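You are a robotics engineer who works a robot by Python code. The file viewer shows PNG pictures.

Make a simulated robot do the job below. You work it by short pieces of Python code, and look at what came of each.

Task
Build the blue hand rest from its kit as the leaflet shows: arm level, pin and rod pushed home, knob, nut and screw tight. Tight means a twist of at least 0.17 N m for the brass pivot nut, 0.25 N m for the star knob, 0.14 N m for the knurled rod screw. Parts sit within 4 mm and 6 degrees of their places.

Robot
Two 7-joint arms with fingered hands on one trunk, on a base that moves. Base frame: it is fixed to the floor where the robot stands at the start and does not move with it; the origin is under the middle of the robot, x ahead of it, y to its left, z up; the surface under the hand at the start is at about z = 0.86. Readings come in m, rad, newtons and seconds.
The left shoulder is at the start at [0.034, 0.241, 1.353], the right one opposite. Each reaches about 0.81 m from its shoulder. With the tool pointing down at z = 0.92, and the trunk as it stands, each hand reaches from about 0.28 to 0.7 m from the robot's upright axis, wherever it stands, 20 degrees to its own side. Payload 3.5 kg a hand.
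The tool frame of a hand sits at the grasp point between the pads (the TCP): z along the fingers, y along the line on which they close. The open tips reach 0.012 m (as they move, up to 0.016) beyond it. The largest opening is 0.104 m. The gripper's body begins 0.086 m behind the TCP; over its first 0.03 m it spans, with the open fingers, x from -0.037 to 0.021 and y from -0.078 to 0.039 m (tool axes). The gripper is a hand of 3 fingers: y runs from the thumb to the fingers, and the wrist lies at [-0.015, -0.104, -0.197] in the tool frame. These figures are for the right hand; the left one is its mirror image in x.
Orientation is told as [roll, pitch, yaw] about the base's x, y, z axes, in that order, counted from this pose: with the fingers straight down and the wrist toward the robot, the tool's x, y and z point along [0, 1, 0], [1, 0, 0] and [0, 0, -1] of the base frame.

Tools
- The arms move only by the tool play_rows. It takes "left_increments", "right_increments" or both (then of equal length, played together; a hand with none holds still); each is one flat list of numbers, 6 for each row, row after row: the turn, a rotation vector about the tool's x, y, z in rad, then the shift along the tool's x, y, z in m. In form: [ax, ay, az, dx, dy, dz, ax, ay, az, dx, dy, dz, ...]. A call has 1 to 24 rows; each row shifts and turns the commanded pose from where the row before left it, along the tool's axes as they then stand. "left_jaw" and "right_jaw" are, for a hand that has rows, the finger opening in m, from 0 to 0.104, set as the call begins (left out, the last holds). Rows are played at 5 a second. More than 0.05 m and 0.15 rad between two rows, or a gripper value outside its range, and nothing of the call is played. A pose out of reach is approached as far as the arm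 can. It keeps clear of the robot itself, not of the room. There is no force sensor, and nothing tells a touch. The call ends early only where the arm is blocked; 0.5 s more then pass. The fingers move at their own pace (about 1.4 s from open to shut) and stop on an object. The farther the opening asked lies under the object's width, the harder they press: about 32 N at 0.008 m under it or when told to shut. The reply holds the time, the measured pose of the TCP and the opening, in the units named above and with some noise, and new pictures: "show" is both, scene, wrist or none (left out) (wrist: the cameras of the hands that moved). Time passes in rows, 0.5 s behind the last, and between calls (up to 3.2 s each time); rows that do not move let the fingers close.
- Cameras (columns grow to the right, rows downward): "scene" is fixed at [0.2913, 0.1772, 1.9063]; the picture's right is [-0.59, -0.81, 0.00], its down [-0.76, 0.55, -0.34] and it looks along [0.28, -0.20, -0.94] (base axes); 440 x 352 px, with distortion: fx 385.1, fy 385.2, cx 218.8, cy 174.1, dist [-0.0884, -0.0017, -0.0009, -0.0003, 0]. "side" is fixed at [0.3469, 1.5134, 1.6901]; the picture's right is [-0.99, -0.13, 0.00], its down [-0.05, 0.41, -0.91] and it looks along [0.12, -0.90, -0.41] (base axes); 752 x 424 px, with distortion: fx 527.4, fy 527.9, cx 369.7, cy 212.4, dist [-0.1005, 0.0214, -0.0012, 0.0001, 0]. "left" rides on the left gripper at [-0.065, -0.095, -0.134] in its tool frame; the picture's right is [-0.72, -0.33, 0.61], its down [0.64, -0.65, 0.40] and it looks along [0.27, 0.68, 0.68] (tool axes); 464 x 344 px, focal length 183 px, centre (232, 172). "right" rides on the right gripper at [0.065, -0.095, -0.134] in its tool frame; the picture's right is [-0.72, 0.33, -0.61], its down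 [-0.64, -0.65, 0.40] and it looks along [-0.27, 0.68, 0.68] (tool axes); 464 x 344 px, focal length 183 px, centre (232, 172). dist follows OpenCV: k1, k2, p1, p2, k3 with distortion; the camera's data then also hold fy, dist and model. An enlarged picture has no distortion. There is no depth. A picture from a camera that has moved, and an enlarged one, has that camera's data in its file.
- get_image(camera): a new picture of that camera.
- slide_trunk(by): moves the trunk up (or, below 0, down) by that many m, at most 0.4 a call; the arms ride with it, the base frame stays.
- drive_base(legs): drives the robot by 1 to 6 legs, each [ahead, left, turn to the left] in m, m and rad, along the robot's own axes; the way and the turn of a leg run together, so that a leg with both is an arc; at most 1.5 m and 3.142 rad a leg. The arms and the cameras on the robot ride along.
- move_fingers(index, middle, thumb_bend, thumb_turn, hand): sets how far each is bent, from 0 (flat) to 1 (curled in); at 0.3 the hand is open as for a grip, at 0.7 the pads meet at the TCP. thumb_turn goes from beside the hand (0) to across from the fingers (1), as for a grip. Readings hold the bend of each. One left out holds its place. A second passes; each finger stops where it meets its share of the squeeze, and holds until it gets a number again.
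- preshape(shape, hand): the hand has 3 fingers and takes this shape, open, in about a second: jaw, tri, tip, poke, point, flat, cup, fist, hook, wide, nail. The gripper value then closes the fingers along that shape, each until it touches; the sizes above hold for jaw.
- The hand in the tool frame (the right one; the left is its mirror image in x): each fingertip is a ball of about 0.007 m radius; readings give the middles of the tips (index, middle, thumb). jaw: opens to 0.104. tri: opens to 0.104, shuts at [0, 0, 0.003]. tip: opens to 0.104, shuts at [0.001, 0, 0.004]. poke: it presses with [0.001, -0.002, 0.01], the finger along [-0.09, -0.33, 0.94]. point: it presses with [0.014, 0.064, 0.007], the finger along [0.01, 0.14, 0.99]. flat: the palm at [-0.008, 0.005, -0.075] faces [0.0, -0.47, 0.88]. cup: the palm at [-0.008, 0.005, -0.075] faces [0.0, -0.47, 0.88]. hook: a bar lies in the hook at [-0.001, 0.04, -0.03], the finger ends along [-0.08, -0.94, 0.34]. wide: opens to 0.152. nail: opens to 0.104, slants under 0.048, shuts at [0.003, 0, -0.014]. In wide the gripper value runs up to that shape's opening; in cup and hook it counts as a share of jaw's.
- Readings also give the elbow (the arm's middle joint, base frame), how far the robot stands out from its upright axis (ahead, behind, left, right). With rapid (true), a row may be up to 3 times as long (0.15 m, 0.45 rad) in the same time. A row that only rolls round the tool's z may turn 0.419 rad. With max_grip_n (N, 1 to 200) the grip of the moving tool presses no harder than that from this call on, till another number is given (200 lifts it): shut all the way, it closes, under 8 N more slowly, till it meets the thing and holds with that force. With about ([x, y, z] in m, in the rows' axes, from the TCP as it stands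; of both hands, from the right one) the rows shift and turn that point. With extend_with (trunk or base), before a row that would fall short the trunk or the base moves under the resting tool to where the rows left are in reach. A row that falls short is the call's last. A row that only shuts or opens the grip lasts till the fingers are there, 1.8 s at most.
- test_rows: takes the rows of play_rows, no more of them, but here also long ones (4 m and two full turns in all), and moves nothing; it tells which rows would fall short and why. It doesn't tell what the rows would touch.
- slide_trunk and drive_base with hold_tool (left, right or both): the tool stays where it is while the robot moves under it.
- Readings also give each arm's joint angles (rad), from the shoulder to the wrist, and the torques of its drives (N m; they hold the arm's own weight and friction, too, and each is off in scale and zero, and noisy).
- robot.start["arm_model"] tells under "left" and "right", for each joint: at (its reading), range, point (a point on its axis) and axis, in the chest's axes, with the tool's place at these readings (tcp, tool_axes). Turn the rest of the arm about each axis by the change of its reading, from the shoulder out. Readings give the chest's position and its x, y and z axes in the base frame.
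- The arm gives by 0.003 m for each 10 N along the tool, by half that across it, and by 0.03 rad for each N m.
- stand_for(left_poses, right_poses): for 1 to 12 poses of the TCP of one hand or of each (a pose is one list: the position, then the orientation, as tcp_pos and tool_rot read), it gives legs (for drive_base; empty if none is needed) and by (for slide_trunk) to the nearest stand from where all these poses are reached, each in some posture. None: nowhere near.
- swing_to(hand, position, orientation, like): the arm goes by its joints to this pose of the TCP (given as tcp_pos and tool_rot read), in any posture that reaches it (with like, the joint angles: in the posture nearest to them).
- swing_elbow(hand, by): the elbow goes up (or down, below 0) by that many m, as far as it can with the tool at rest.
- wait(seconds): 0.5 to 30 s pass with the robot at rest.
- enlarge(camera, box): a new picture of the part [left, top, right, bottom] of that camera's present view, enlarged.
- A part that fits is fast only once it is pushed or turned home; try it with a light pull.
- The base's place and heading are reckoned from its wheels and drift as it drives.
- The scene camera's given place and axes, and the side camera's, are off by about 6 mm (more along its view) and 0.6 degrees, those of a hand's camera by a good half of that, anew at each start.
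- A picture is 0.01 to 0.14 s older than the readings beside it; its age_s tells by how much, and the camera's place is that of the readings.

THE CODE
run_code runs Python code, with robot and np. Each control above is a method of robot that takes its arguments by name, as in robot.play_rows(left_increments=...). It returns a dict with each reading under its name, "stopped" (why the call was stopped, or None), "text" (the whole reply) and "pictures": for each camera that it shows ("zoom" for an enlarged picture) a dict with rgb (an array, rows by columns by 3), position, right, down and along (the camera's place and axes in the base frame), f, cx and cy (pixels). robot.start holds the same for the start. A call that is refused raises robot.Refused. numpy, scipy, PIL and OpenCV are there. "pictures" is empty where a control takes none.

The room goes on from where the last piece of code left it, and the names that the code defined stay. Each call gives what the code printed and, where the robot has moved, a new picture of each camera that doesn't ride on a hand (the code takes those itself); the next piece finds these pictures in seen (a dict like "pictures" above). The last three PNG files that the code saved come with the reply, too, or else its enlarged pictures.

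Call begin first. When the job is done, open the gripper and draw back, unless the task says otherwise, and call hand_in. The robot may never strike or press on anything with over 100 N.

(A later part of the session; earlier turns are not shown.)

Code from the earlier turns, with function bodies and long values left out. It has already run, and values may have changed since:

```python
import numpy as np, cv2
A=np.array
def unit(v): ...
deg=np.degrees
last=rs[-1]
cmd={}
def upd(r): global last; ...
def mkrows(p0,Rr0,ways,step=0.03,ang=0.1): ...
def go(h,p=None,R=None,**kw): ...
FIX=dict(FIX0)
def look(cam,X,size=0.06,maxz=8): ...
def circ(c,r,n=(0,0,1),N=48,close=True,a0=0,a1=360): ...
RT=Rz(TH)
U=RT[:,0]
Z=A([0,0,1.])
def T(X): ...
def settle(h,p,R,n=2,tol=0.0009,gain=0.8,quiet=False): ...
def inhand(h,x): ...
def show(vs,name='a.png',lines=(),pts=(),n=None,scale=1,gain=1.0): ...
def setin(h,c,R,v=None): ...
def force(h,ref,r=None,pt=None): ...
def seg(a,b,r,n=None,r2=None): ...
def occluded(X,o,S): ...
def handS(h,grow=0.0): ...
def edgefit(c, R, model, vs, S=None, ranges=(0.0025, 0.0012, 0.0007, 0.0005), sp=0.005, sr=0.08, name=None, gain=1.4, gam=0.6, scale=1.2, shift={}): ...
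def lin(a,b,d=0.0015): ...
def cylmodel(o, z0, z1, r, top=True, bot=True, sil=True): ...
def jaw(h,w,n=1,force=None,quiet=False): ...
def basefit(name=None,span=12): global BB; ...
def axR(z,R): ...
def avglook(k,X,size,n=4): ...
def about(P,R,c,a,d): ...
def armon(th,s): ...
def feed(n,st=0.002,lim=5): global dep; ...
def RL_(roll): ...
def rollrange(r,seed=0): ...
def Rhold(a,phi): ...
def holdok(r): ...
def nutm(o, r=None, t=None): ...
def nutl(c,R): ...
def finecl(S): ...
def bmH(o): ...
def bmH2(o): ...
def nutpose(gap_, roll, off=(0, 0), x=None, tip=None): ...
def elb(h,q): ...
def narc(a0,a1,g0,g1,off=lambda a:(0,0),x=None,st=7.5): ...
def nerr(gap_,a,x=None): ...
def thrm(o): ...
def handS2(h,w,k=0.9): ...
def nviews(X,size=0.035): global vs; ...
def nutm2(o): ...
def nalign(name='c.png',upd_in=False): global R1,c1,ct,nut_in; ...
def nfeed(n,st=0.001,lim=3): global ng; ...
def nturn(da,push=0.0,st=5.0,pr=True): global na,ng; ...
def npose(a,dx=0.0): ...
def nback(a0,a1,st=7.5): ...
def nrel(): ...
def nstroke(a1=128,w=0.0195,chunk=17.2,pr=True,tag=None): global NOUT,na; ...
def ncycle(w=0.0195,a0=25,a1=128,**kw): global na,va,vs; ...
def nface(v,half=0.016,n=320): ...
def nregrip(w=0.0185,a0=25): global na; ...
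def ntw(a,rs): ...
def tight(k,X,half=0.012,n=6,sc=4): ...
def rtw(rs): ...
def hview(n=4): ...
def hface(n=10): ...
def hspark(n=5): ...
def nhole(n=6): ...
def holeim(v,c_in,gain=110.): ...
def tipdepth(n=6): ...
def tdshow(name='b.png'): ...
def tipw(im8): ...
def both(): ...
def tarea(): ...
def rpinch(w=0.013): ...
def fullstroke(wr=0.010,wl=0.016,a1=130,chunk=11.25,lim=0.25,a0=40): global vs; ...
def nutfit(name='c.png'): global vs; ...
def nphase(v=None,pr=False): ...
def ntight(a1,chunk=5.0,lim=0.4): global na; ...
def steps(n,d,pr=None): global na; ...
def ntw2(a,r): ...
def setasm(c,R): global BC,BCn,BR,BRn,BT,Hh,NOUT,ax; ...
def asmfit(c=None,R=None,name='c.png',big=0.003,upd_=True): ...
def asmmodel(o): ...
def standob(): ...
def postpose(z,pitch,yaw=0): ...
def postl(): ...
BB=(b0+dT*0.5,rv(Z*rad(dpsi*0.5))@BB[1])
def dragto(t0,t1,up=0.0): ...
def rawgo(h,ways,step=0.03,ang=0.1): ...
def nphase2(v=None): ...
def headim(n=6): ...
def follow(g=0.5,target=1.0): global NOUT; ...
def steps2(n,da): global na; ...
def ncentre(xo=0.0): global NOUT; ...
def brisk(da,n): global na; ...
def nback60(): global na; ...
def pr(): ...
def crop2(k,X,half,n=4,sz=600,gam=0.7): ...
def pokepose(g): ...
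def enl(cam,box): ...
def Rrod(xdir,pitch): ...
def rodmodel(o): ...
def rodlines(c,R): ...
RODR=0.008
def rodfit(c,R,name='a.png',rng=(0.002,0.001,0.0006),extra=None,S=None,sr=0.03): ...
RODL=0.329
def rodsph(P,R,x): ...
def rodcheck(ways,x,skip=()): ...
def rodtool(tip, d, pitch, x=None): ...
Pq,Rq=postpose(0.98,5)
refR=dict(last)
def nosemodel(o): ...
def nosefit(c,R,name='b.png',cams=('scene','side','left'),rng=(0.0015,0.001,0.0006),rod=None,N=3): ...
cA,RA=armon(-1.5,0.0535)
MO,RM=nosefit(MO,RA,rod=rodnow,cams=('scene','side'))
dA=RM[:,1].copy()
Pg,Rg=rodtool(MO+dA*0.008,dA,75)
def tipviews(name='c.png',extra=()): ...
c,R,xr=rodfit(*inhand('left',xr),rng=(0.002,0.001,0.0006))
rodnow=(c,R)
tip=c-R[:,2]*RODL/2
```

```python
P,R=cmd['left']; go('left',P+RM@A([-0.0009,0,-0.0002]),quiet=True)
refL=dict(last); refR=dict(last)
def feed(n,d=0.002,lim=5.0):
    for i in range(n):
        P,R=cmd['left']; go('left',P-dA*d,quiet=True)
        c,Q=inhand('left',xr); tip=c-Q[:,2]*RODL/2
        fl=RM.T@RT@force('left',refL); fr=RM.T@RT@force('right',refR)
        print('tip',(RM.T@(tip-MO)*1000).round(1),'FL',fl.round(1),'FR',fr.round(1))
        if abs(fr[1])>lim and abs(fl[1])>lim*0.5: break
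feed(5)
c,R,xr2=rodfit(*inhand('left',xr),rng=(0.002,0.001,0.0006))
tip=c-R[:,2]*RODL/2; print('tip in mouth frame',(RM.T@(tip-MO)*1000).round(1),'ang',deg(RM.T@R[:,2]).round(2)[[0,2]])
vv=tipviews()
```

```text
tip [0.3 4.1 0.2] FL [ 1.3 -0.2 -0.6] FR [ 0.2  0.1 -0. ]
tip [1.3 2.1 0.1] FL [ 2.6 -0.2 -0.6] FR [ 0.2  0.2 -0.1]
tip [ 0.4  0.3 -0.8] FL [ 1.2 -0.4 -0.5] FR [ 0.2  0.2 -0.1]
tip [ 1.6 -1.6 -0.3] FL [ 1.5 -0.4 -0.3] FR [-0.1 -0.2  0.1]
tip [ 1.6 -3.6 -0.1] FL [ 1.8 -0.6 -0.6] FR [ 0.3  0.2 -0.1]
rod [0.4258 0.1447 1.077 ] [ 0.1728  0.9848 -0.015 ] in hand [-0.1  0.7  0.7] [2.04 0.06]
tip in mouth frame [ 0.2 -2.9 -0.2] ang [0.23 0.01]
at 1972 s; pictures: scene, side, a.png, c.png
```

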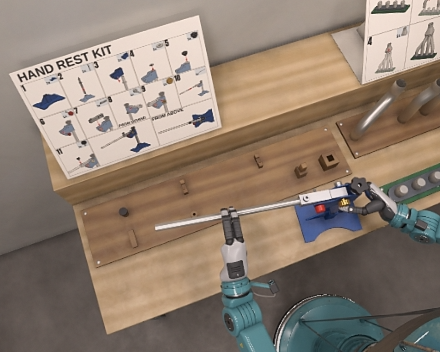

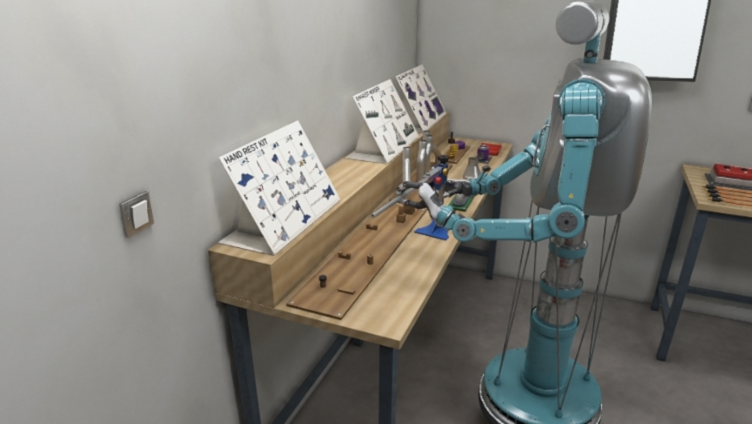

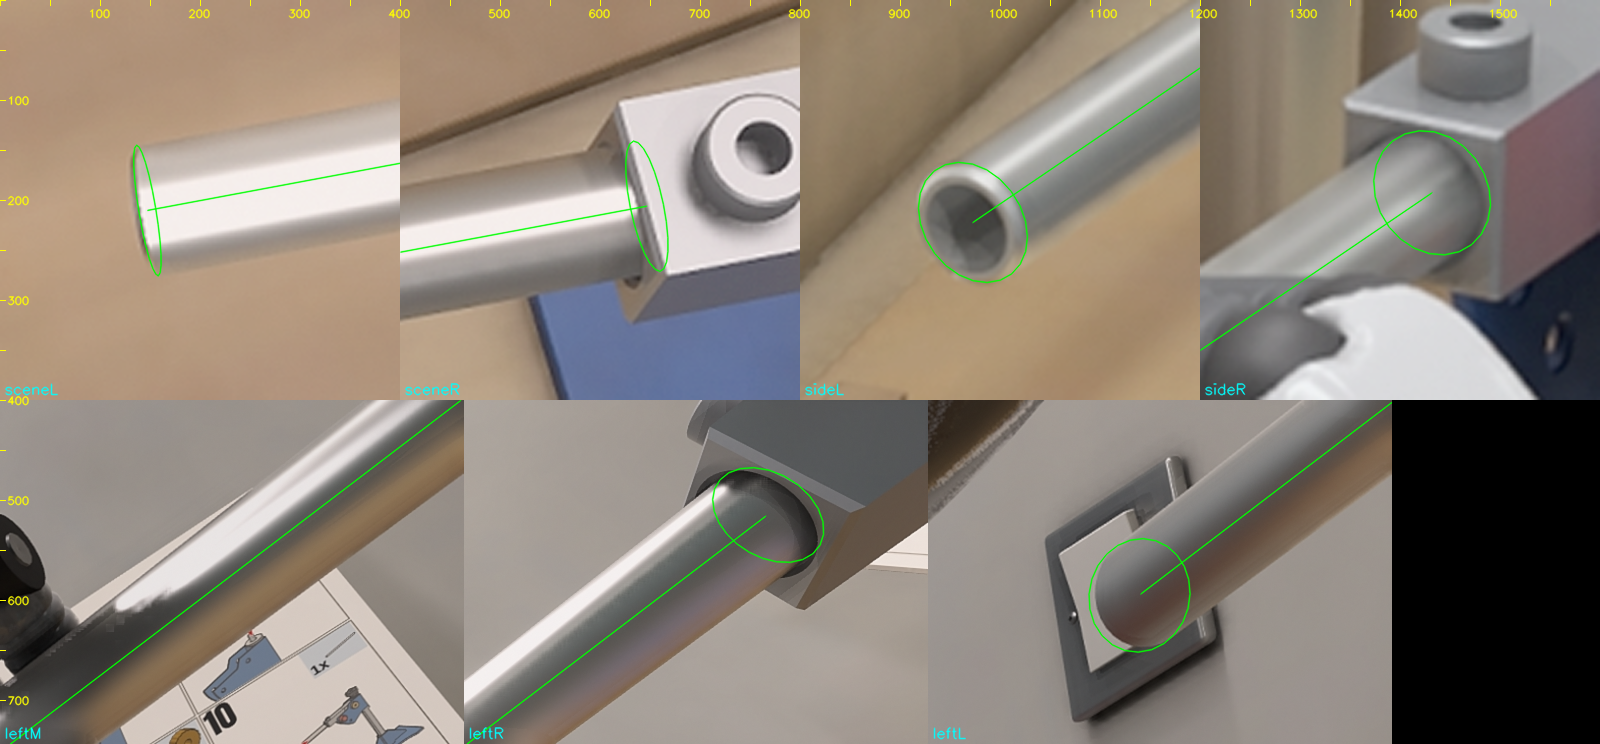

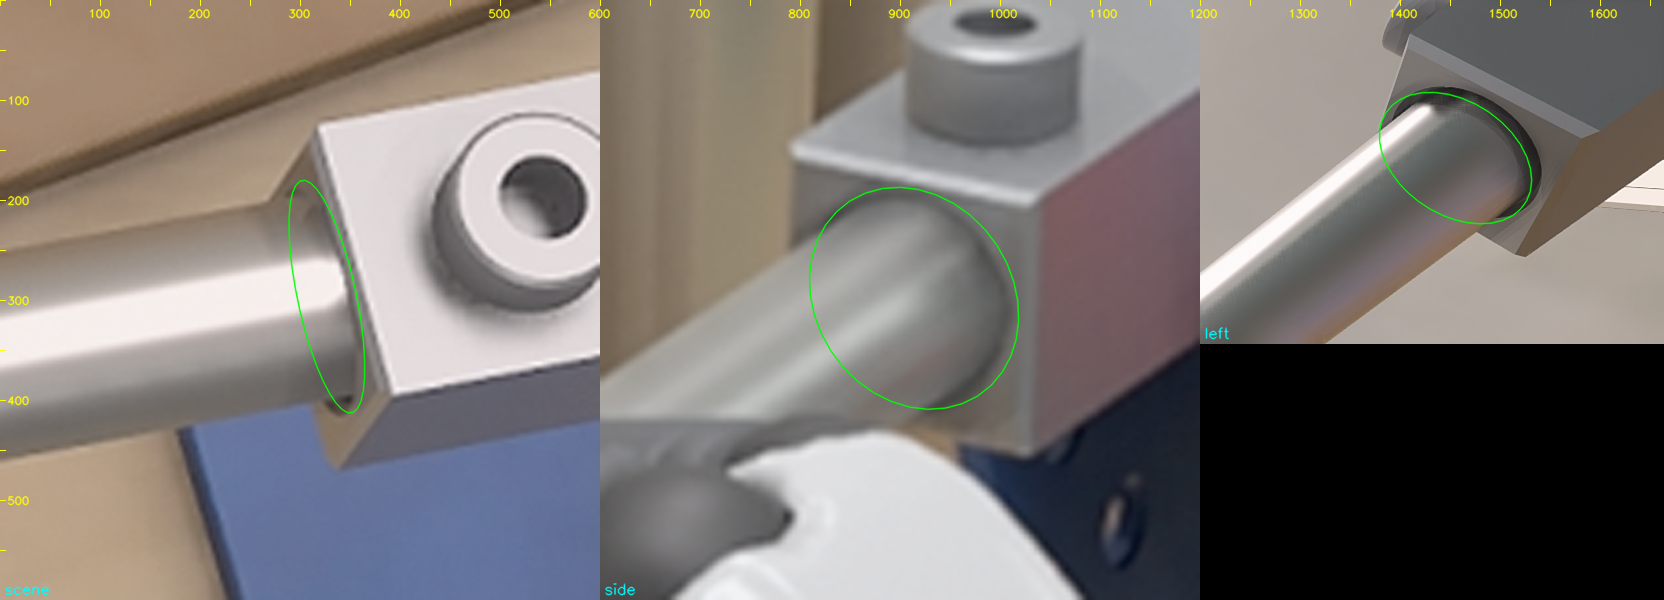

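```python
P,R=cmd['left']; go('left',P+RM@A([-0.0008,0,0]),quiet=True)
def feed(n,d=0.002,lim=4.0):
    for i in range(n):
        P,R=cmd['left']; go('left',P-dA*d,quiet=True)
        c,Q=inhand('left',xr); tip=c-Q[:,2]*RODL/2
        fl=RM.T@RT@force('left',refL); fr=RM.T@RT@force('right',refR)
        print('tip',(RM.T@(tip-MO)*1000).round(1),'FL',fl.round(1),'FR',fr.round(1))
        if fl[1]<-lim or abs(fr[1])>lim: break
feed(14,0.003,3.0)
vv=tipviews()
```

```text
tip [ 0.4 -7.2  0.2] FL [ 1.1 -0.8 -0.4] FR [-0.1 -0.3  0.1]
tip [ -0.5 -10.1   0.3] FL [ 1.  -0.7 -0.5] FR [ 0.2  0.2 -0.1]
tip [  0.2 -12.5   0.7] FL [ 0.2 -0.9 -0.6] FR [-0.2 -0.2  0.1]
tip [  0.2 -15.1   0.5] FL [ 2.6 -0.7 -0.7] FR [-0.4 -0.4  0.8]
tip [  0.1 -18.3   0.6] FL [ 1.  -0.8 -0.4] FR [0.1 0.4 0.8]
tip [  0.4 -21.5   0.6] FL [ 2.5 -1.  -0.3] FR [-0.1  0.3  1. ]
tip [ -0.2 -24.1   0.3] FL [ 1.6 -1.1 -0.5] FR [-0.3  0.2  1. ]
tip [  0.7 -26.8   1.1] FL [ 1.7 -1.1 -0.5] FR [-0.1  0.4  0.8]
tip [ -0.5 -30.    0.1] FL [ 2.  -1.3 -0.7] FR [-0.2  0.3  0.9]
tip [  0.5 -34.    0.5] FL [ 1.6 -1.1 -0.7] FR [-0.1  0.3  0.9]
tip [ -0.3 -36.    0.3] FL [ 1.9 -1.3 -0.4] FR [0.1 0.5 0.8]
tip [ -0.5 -40.    0.2] FL [ 1.3 -1.4 -0.7] FR [-0.2  0.2  0.9]
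tip [ -1.  -42.3  -0.3] FL [ 1.2 -1.5 -0.4] FR [-0.3 -0.2  0.7]
tip [ -1.2 -45.6  -0.1] FL [ 0.4 -1.7 -0.5] FR [0.4 0.5 0.6]
at 1980 s; pictures: scene, side, c.png
```

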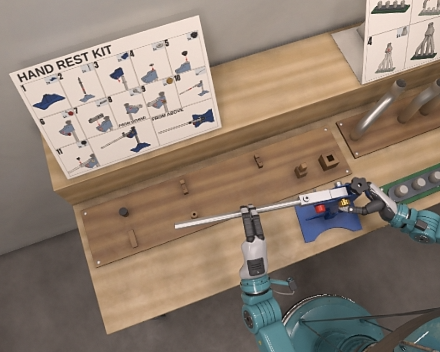

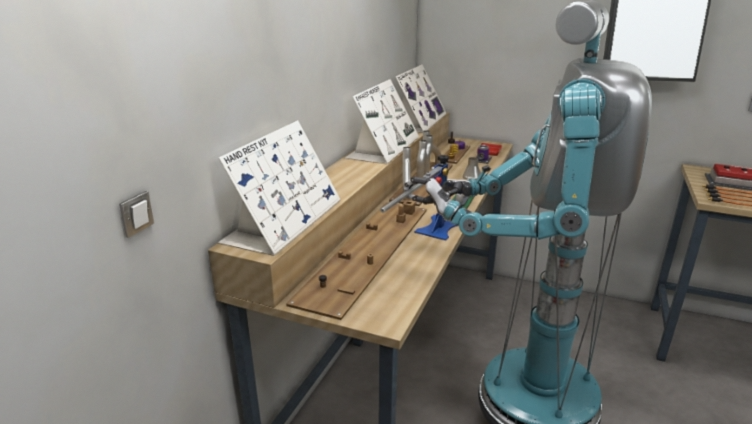

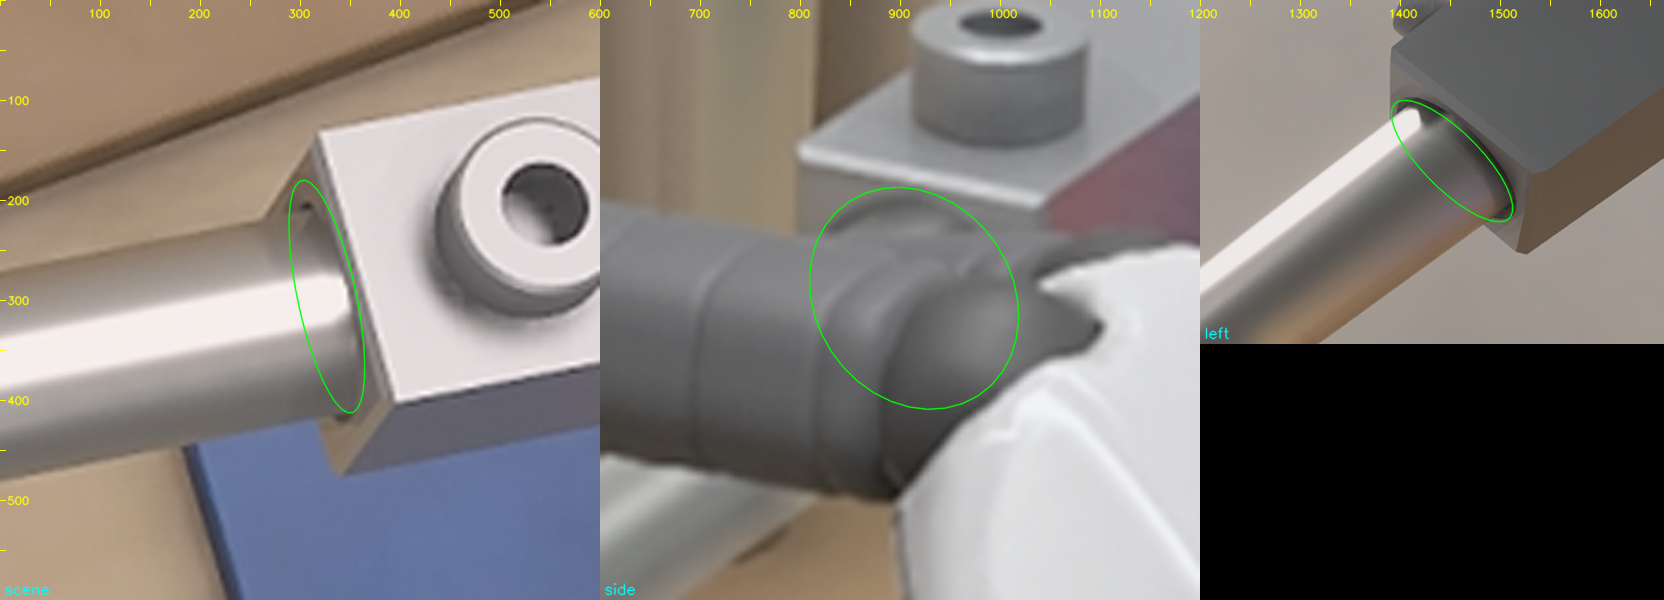

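```python
P,R=cmd['left']; go('left',P+RM@A([0.0006,0,0]),quiet=True)
feed(16,0.002,4.0)
c,R,xr2=rodfit(*inhand('left',xr),rng=(0.003,0.001,0.0006))
tip=c-R[:,2]*RODL/2; print('tip in mouth frame',(RM.T@(tip-MO)*1000).round(1),'ang',deg(RM.T@R[:,2]).round(2)[[0,2]])
vv=tipviews()
```

```text
tip [  0.3 -47.9   0.6] FL [ 0.6 -1.9 -0.3] FR [-0.3 -0.3  1.1]
tip [  0.  -49.5   0.3] FL [ 1.5 -1.9 -0.4] FR [-0.   0.1  0.9]
tip [  0.3 -51.4  -0.4] FL [ 1.6 -1.9 -0.7] FR [0.1 0.1 0.9]
tip [  1.6 -53.9   0.4] FL [ 2.8 -1.7 -0.6] FR [0.2 0.4 0.9]
tip [  0.7 -56.6   0.5] FL [ 1.2 -2.  -0.6] FR [0.  0.2 0.9]
tip [  0.5 -57.7   0.4] FL [ 1.1 -2.1 -0.7] FR [-0.   0.   0.9]
tip [  0.8 -59.4   1.1] FL [ 1.2 -2.  -0.7] FR [-0.2 -0.1  1. ]
tip [ -0.4 -61.6   0.7] FL [ 1.3 -2.2 -0.3] FR [-0.1 -0.   1.1]
tip [ -0.1 -63.5   0.1] FL [ 1.2 -2.3 -0.8] FR [-0.1 -0.1  0.9]
tip [  0.7 -65.6  -0.3] FL [ 1.5 -2.4 -0.5] FR [0.1 0.2 0.8]
tip [  0.4 -68.1   0.5] FL [ 1.5 -2.3 -0.6] FR [0.1 0.2 0.9]
tip [ -0.1 -69.5   0.4] FL [ 1.8 -2.5 -0.6] FR [-0.2 -0.   1. ]
tip [  0.4 -71.1  -0.6] FL [ 0.4 -2.2 -0.7] FR [-0.1 -0.1  1. ]
tip [  0.9 -72.8  -0.7] FL [ 1.1 -4.  -1. ] FR [-0.5 -0.3  1. ]
rod [0.413  0.0767 1.0775] [ 0.1709  0.9852 -0.0136] in hand [-0.1  0.6  0.4] [ 2.07 -0.07]
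tip in mouth frame [ -0.6 -72.1  -1. ] ang [0.12 0.09]
at 1989 s; pictures: scene, side, a.png, c.png
```

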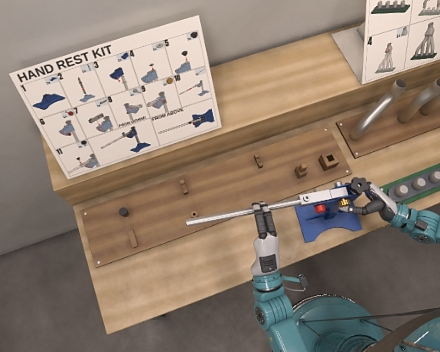

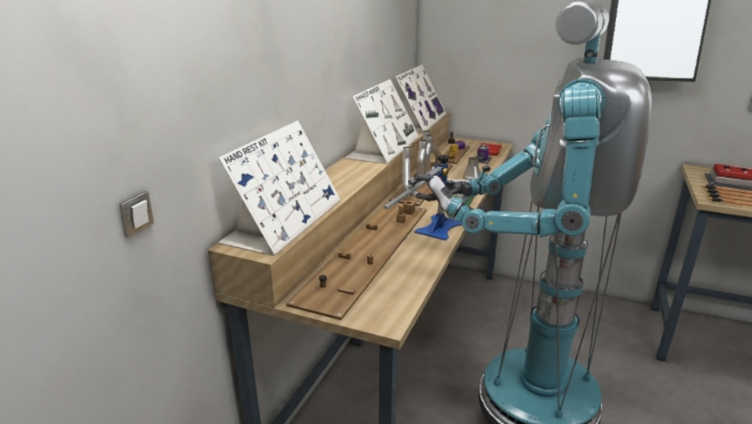

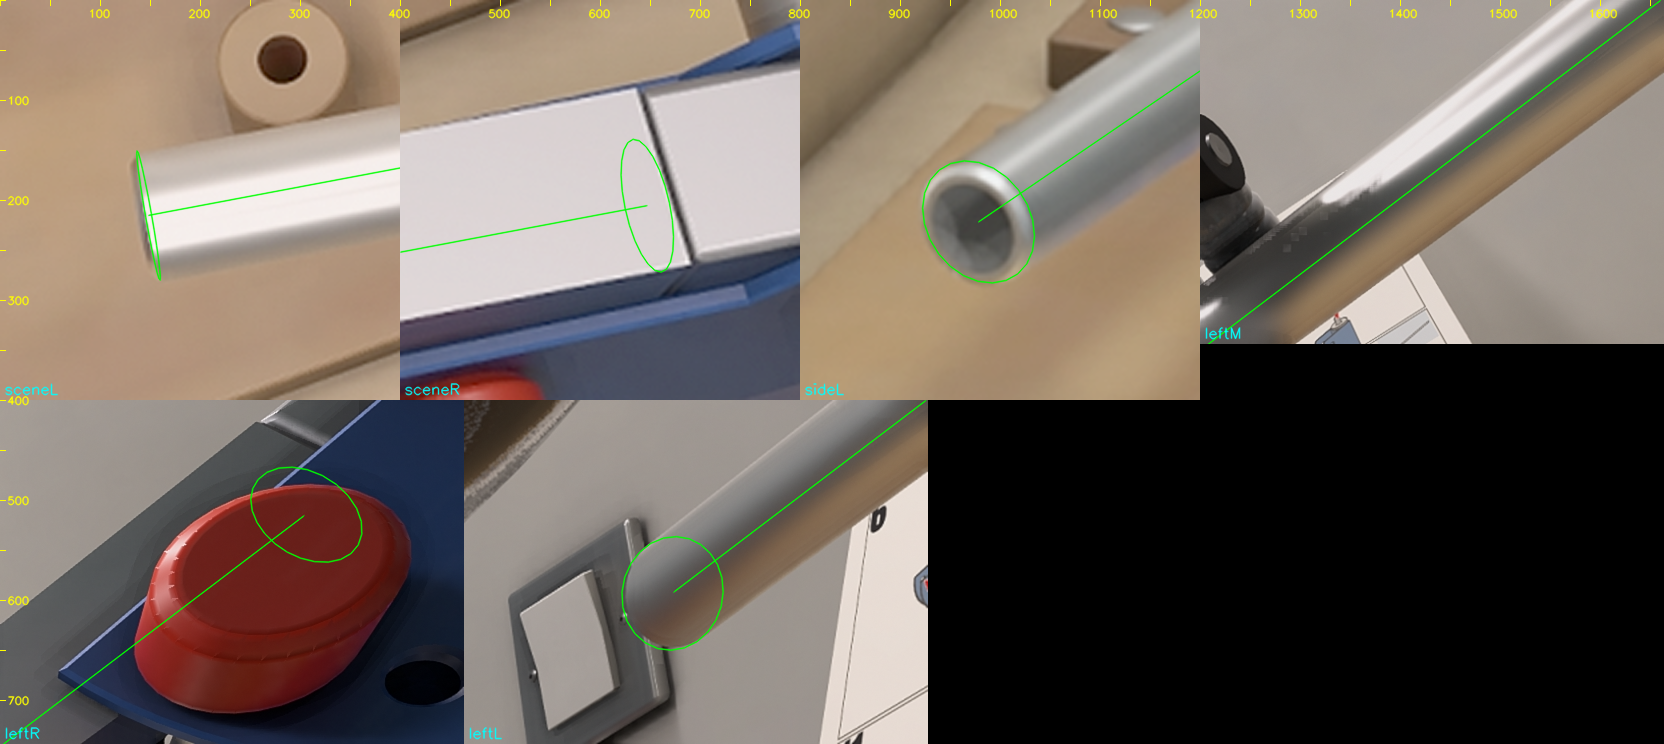

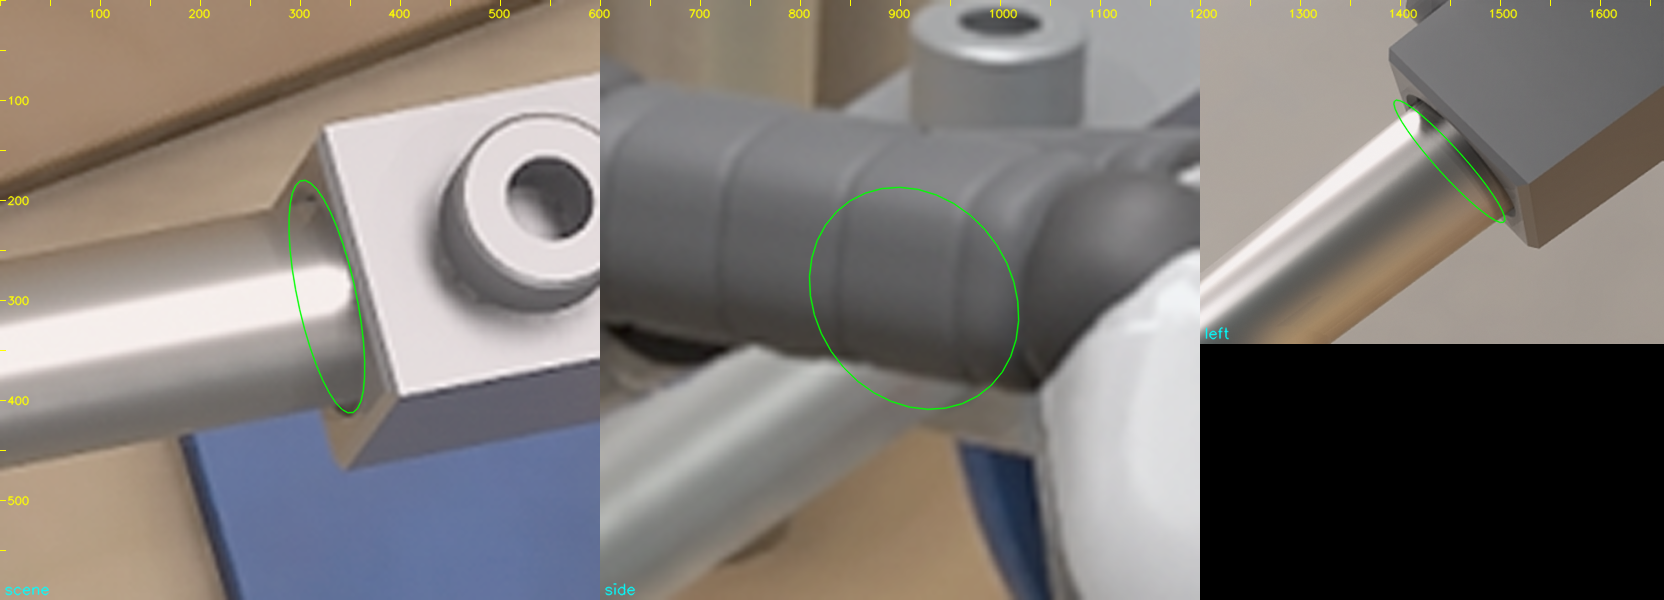

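```python
def depthview(name='c.png'):
    c,Q=inhand('left',xr); X=c+Q[:,2]*RODL/2
    return {'end':crop2('scene',X0e,0.02,3,500),'mouth':crop2('scene',MO,0.02,3,500)}
c,Q=inhand('left',xr); X0e=c+Q[:,2]*RODL/2
def shiftpx(a,b):
    g=lambda v: cv2.GaussianBlur(v['rgb'].astype(np.float32).mean(2),(0,0),2)
    w=np.eye(2,3,dtype=np.float32); cc,w=cv2.findTransformECC(g(a),g(b),w,cv2.MOTION_TRANSLATION,(3,80,1e-6))
    return w[:,2]
d0=depthview(); 
for i in range(4):
    feed(1,0.001,20); d1=depthview()
    mm={k:np.linalg.norm((X0e if k=='end' else MO)-d0[k]['o'])/d0[k]['f']*1000 for k in d0}
    print({k:(shiftpx(d0[k],d1[k])*mm[k]).round(2) for k in d0})
    fl=RM.T@RT@force('left',refL)
    if fl[1]<-8.5: break
show({'e0':d0['end'],'e1':d1['end'],'m0':d0['mouth'],'m1':d1['mouth']},'c.png')
```

```text
tip [  0.3 -74.   -0.5] FL [ 1.4 -5.4 -0.8] FR [-0.8  0.3  1.2]
{'end': array([0.47, 0.16]), 'mouth': array([ 0.89, -0.33])}
tip [ -0.3 -74.5  -0. ] FL [ 1.1 -6.1 -1. ] FR [-0.6  1.1  1.1]
{'end': array([0.32, 0.45]), 'mouth': array([ 1.6 , -0.36])}
tip [  0.  -75.3   0. ] FL [ 1.3 -6.7 -1.2] FR [-0.3  1.7  0.8]
{'end': array([0.41, 0.6 ]), 'mouth': array([ 2.23, -0.4 ])}
tip [ -0.3 -75.9  -0.3] FL [ 0.7 -7.2 -1.2] FR [-0.2  1.7  0.8]
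{'end': array([0.72, 0.99]), 'mouth': array([ 2.28, -0.25])}
at 1991 s; pictures: scene, side, c.png
```

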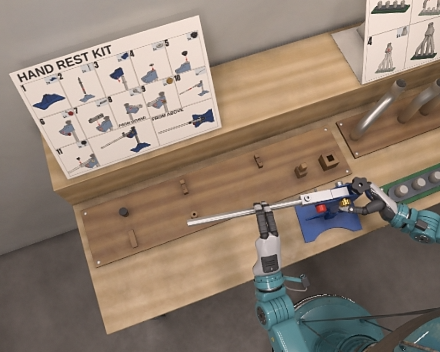

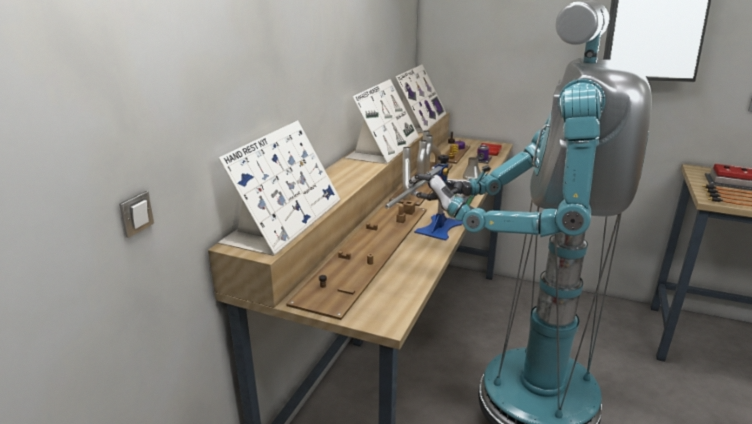

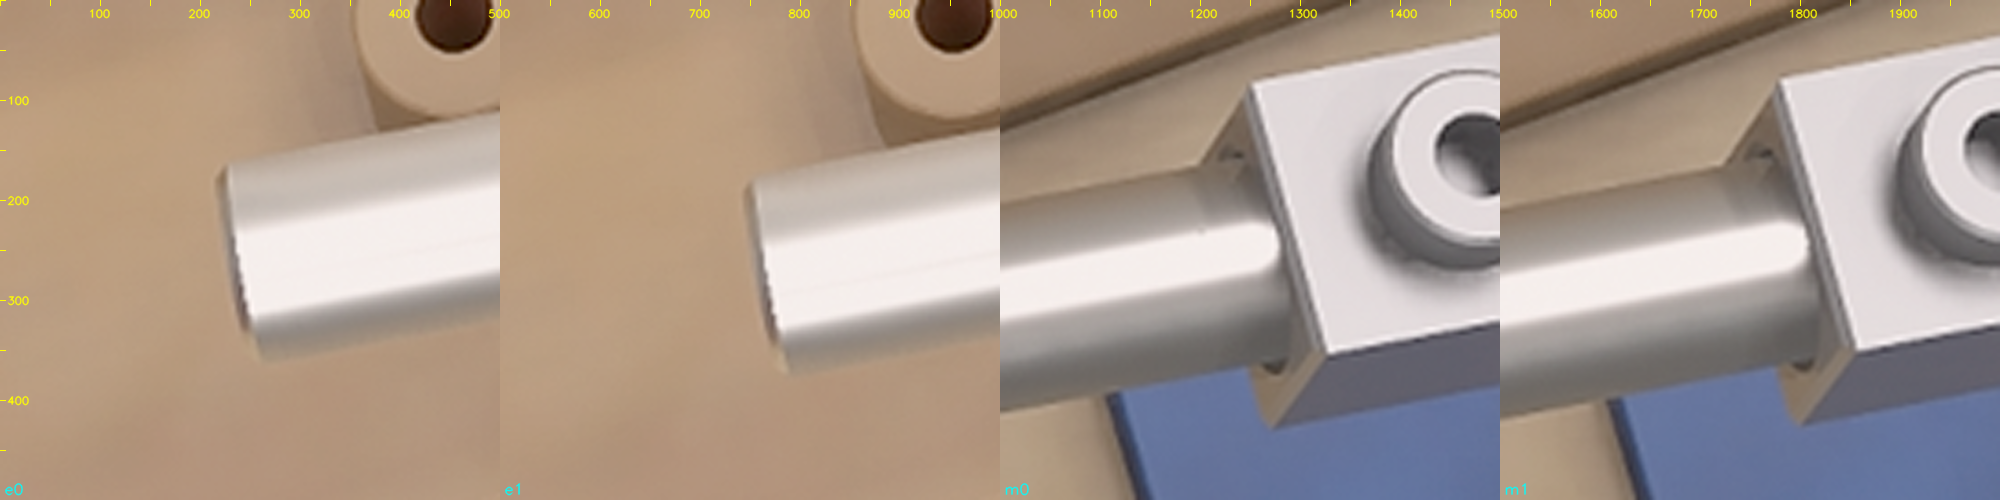

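```python
feed(3,-0.001,20)
d1=depthview(); show({'e0':d0['end'],'e1':d1['end'],'m0':d0['mouth'],'m1':d1['mouth']},'c.png')
```

```text
tip [  0.3 -76.3  -0. ] FL [ 2.  -6.7 -1.2] FR [0.6 2.9 0.3]
tip [  0.4 -75.7   0.3] FL [ 2.6 -5.2 -0.5] FR [0.4 2.2 0.5]
tip [  0.7 -73.9   0.6] FL [ 2.  -5.  -0.4] FR [0.3 1.9 0.6]
at 1993 s; pictures: scene, side, c.png
```

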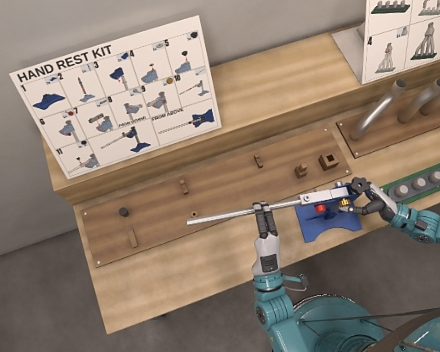

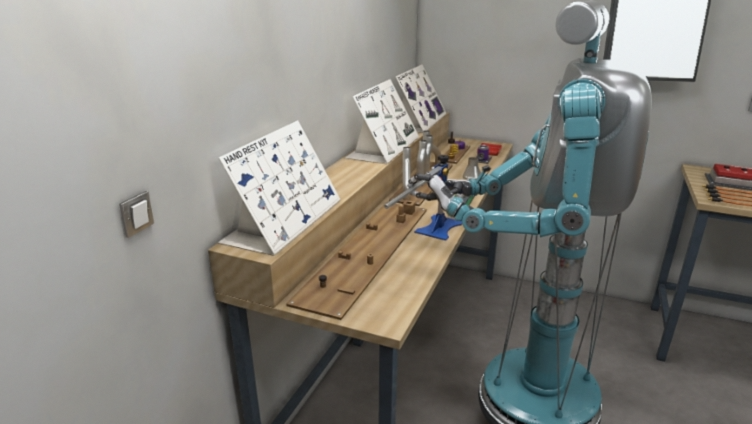

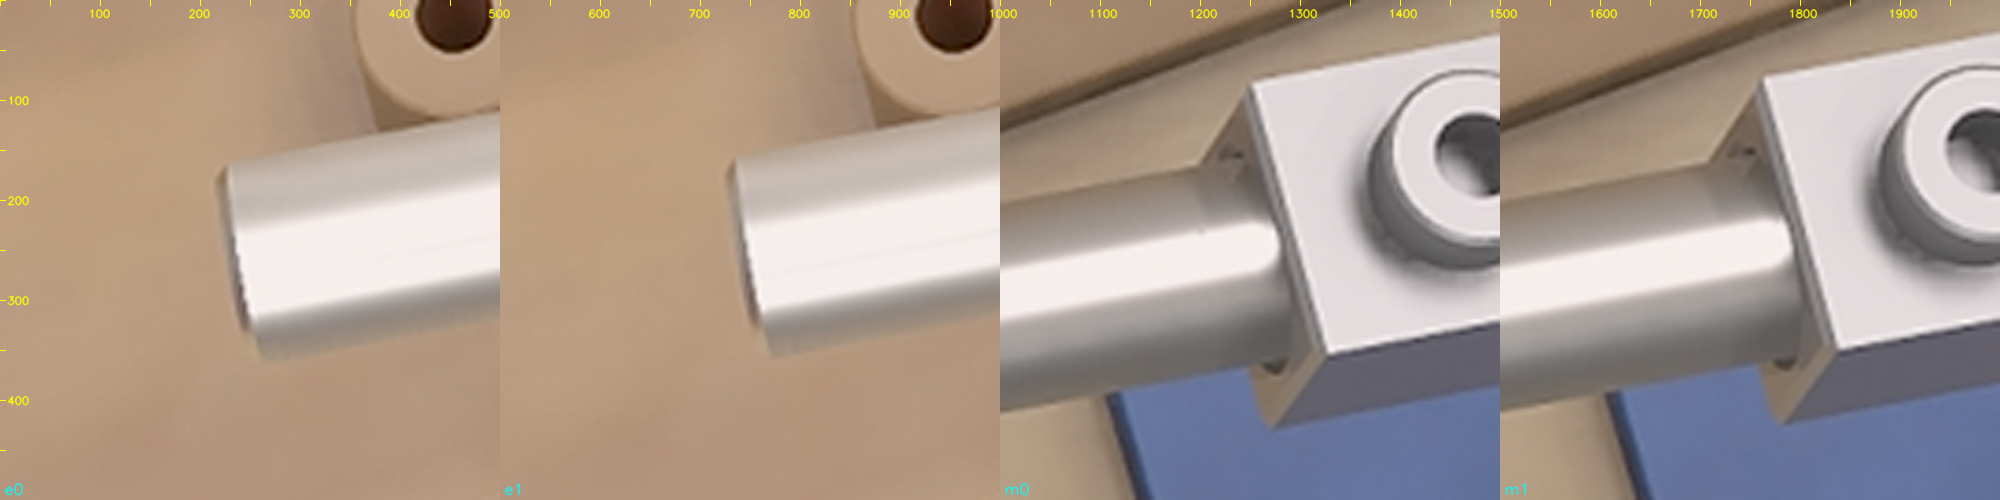

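```python
feed(1,-0.001,20)
rodnow=inhand('left',xr)
jaw('left',0.022); jaw('left',0.04)
print(force('right',refR))
c,R,_=rodfit(*rodnow,rng=(0.004,0.002,0.001,0.0006)); rodnow=(c,R)
d1=depthview(); show({'e0':d0['end'],'e1':d1['end'],'m0':d0['mouth'],'m1':d1['mouth']},'c.png')
```

```text
tip [  0.9 -73.1  -0.3] FL [ 1.8 -3.3 -0.6] FR [0.2 0.9 0.8]
left tri w 0.0227 tips [[-7.6, 16.4, 4.3], [8.8, 17.4, 3.1], [2.0, -17.9, 2.4]] [0.62, 0.63, 0.61, 1.0]
left cmd off record by mm [-0.8 -0.3 -0.5] deg [-0.04 -0.01  0.05]
left tri w 0.0389 tips [[-8.1, 26.4, 3.8], [9.1, 27.1, 4.4], [-1.0, -28.5, 2.8]] [0.55, 0.54, 0.56, 1.0]
left cmd off record by mm [0.8 0.9 0.1] deg [ 0.05  0.02 -0.  ]
[-0.3546 -0.2785  0.9377]
rod [0.4135 0.0756 1.0755] [ 0.1715  0.9852 -0.0073] in hand [-0.6 -1.6  1.6] [ 2.41 -0.21]
at 1995 s; pictures: scene, side, a.png, c.png
```

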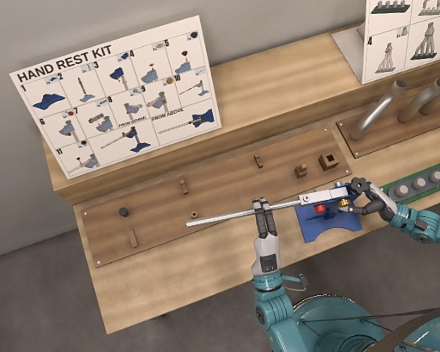

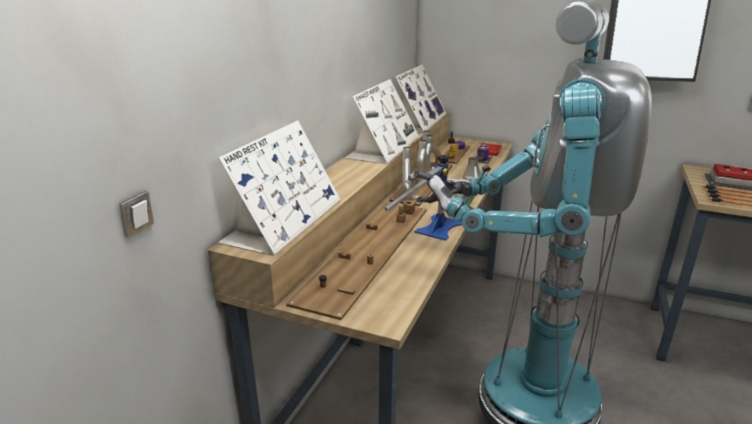

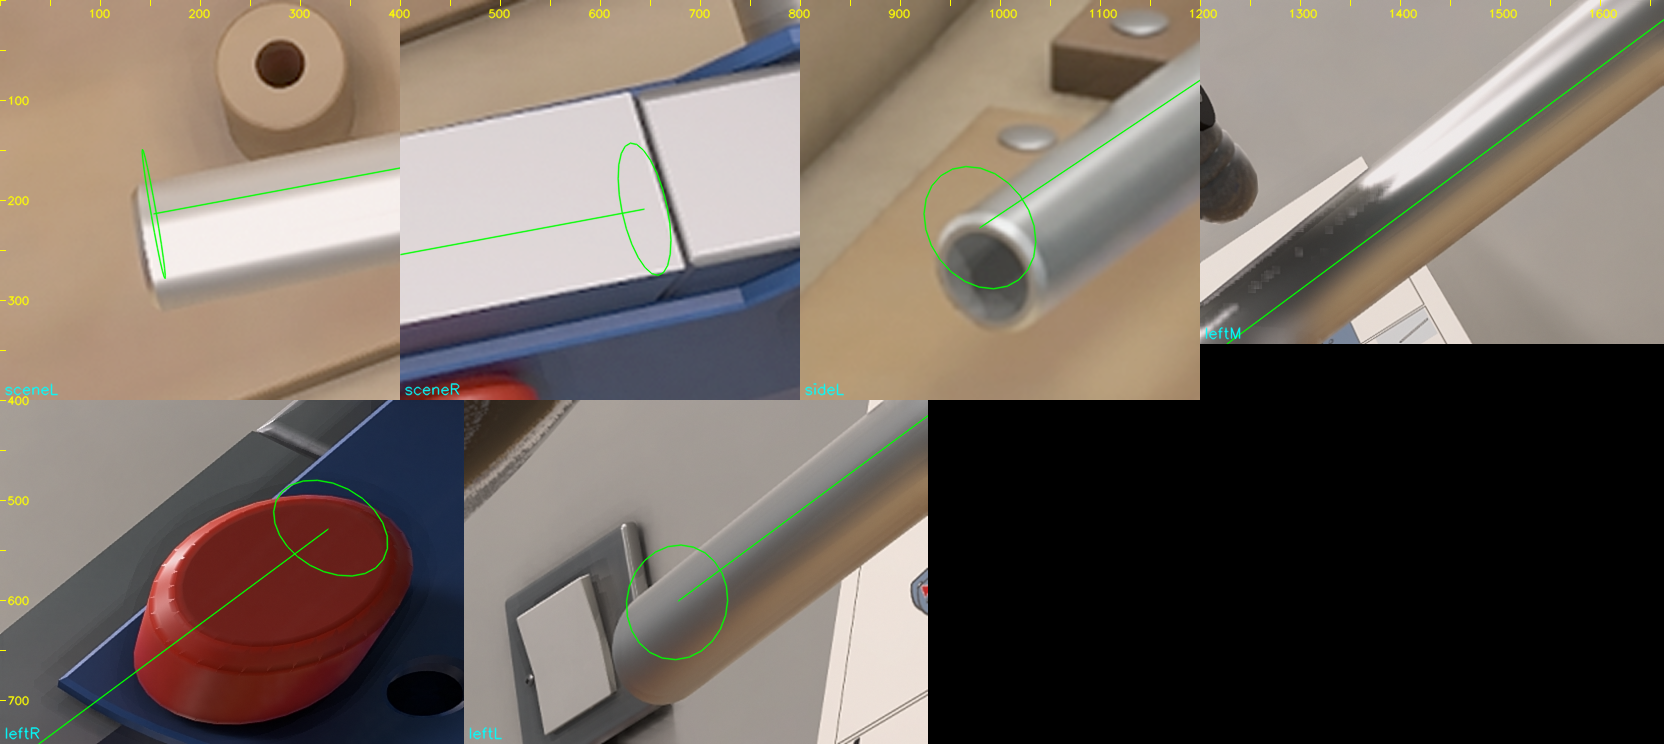

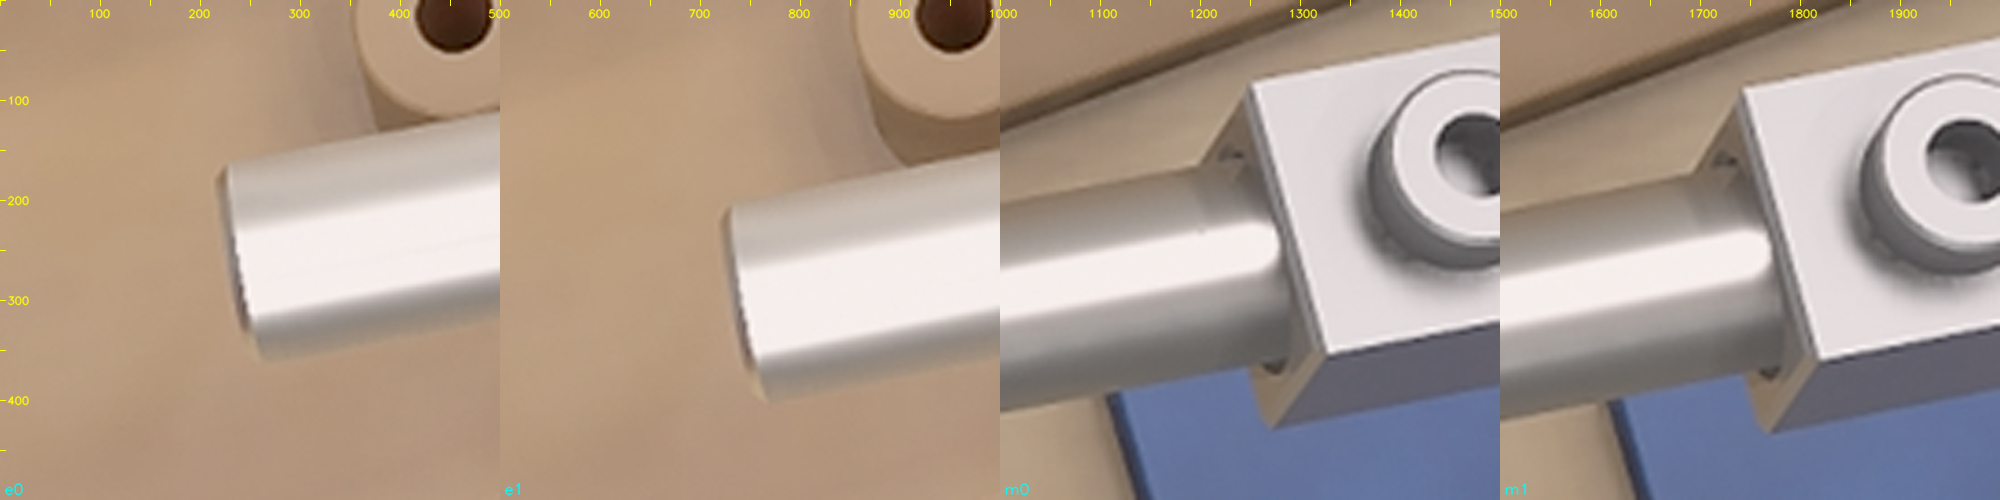

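```python
basefit(span=2)
def rodmodel2(o):
    out=cylmodel(o,-RODL/2,RODL/2,RODR,sil=False,bot=False)
    d=unit([o[0],o[1],0]); s=A([-d[1],d[0],0])*RODR
    for k in (1,-1): out.append(k*s+np.outer(np.linspace(-RODL/2+0.078,RODL/2,126),[0,0,1]))
    return out
def rodfit2(c,R,name='a.png',rng=(0.002,0.001,0.0006),left=True):
    vv={}; S=np.r_[handS('left'),handS('right')]
    for k in ('scene','side'):
        for s,nm in ((RODL/2-0.006,'L'),(-RODL/2+0.09,'R')):
            X=c+R[:,2]*s
            if occluded(X[None],FIX[k][0],S)[0]: continue
            vv[k+nm]=crop2(k,X,0.025,2,400)
    if left:
        for s,nm in ((-0.06,'M'),(RODL/2-0.005,'L')):
            X=c+R[:,2]*s
            if look('left',X) is not None: vv['left'+nm]=avglook('left',X,0.05,2)
    c,R=edgefit(c,R,rodmodel2,vv,S,ranges=rng,sp=0.003,sr=0.03)
    show(vv,name,lines=rodlines(c,R),n=4); print('rod',T(c).round(4),T(R[:,2]).round(4),'end',T(c+R[:,2]*RODL/2).round(4)); return c,R
c,R=rodnow; tip=c-R[:,2]*RODL/2; e=c+R[:,2]*RODL/2-Z*0.006-U*0.003; tip=tip+Z*0.002
rodnow=rodfit2((tip+e)/2,axR(e-tip,R),rng=(0.003,0.002,0.001,0.0006))
print(setin('left',*rodnow)[0]*1000, deg(setin('left',*rodnow)[1][:,2]))
```

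```text
base [ 0.3755 -0.1435  0.8563] turn -8.11
rod [0.4124 0.0772 1.0745] [ 0.1646  0.9859 -0.0316] end [0.4395 0.2394 1.0693]
[ 0.8294 -2.8537  0.5095] [57.2872  0.9614 -0.2348]
at 1995 s; pictures: a.png
```

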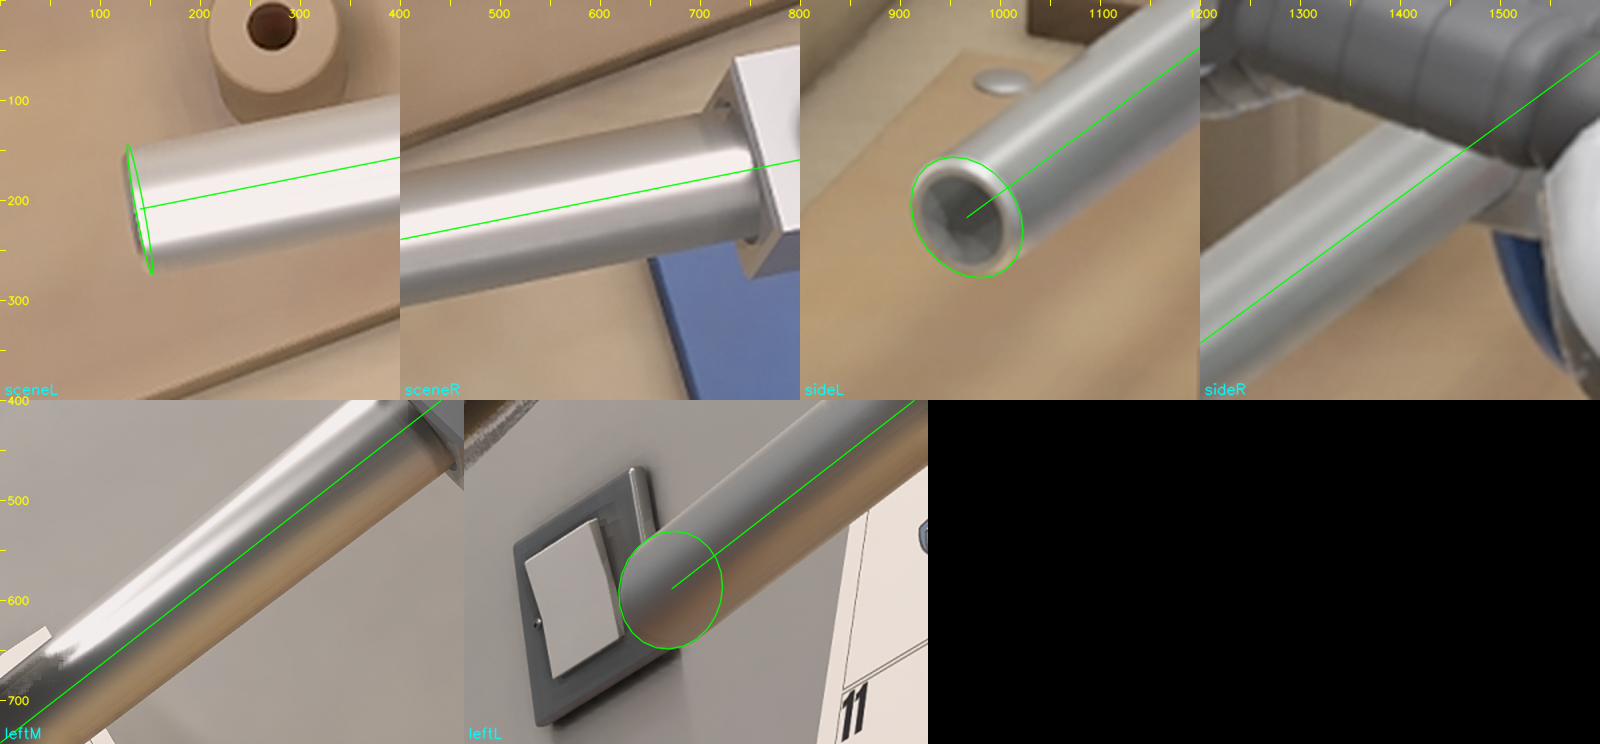

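```python
xw=(A([0,-0.0003,0.002]),xr[1]); 
c,R=rodnow; Pg,Rg=rodtool(c-R[:,2]*RODL/2,R[:,2],75,xw)
go('left',Pg,Rg,quiet=True); settle('left',Pg,Rg)
jaw('left',0.019); jaw('left',0.013)
def both(wl,wr,step=0.005,ang=0.02):
    rl,pl=mkrows(*cmd['left'],wl,step,ang); rr,pr=mkrows(*cmd['right'],wr,step,ang)
    n=max(len(rl),len(rr)); rl+= [[0]*6]*(n-len(rl)); rr+=[[0]*6]*(n-len(rr))
    r=upd(robot.play_rows(left_increments=[float(x) for q in rl for x in q],right_increments=[float(x) for q in rr for x in q])); cmd['left']=pl[-1]; cmd['right']=pr[-1]; return r
refL=dict(last); refR=dict(last); piv=BB[0].copy()
for i in range(4):
    both([about(*cmd['left'],piv,Z,1.5)],[about(*cmd['right'],piv,Z,1.5)],step=0.05,ang=0.1)
    print('FL',force('left',refL).round(1),'FR',force('right',refR).round(1)); basefit(span=3)
```

```text
left at [0.4115 0.0778 1.0762] off mm [0.9 0.2 0.8] deg [-0.04  0.15  0.28] q [-0.16  0.08  0.    1.63 -0.17  0.52  0.34]
left tri w 0.0188 tips [[-8.6, 14.1, 2.7], [8.4, 13.5, 3.2], [-0.7, -12.3, 2.0]] [0.66, 0.65, 0.63, 1.0]
left tri w 0.0171 tips [[-8.2, 12.9, 2.8], [8.3, 14.1, 3.0], [-1.5, -12.4, 2.5]] [0.67, 0.66, 0.64, 1.0]
FL [-1.9  1.8 -1.2] FR [ 1.8 -0.9  0.7]
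base [ 0.3756 -0.1435  0.8562] turn -7.79
FL [-3.   2.3 -1.9] FR [ 2.1 -1.4  2.6]
base [ 0.3761 -0.1433  0.8562] turn -6.99
FL [-3.9  0.9 -3.6] FR [-0.3 -1.7  1. ]
base [ 0.3765 -0.1428  0.8562] turn -5.96
FL [-4.1  0.6 -3. ] FR [-2.  -1.7  0.7]
base [ 0.3765 -0.1426  0.8562] turn -4.53
at 2002 s; pictures: scene, side, 5690_zoom.png, 5692_zoom.png, 5693_zoom.png
```

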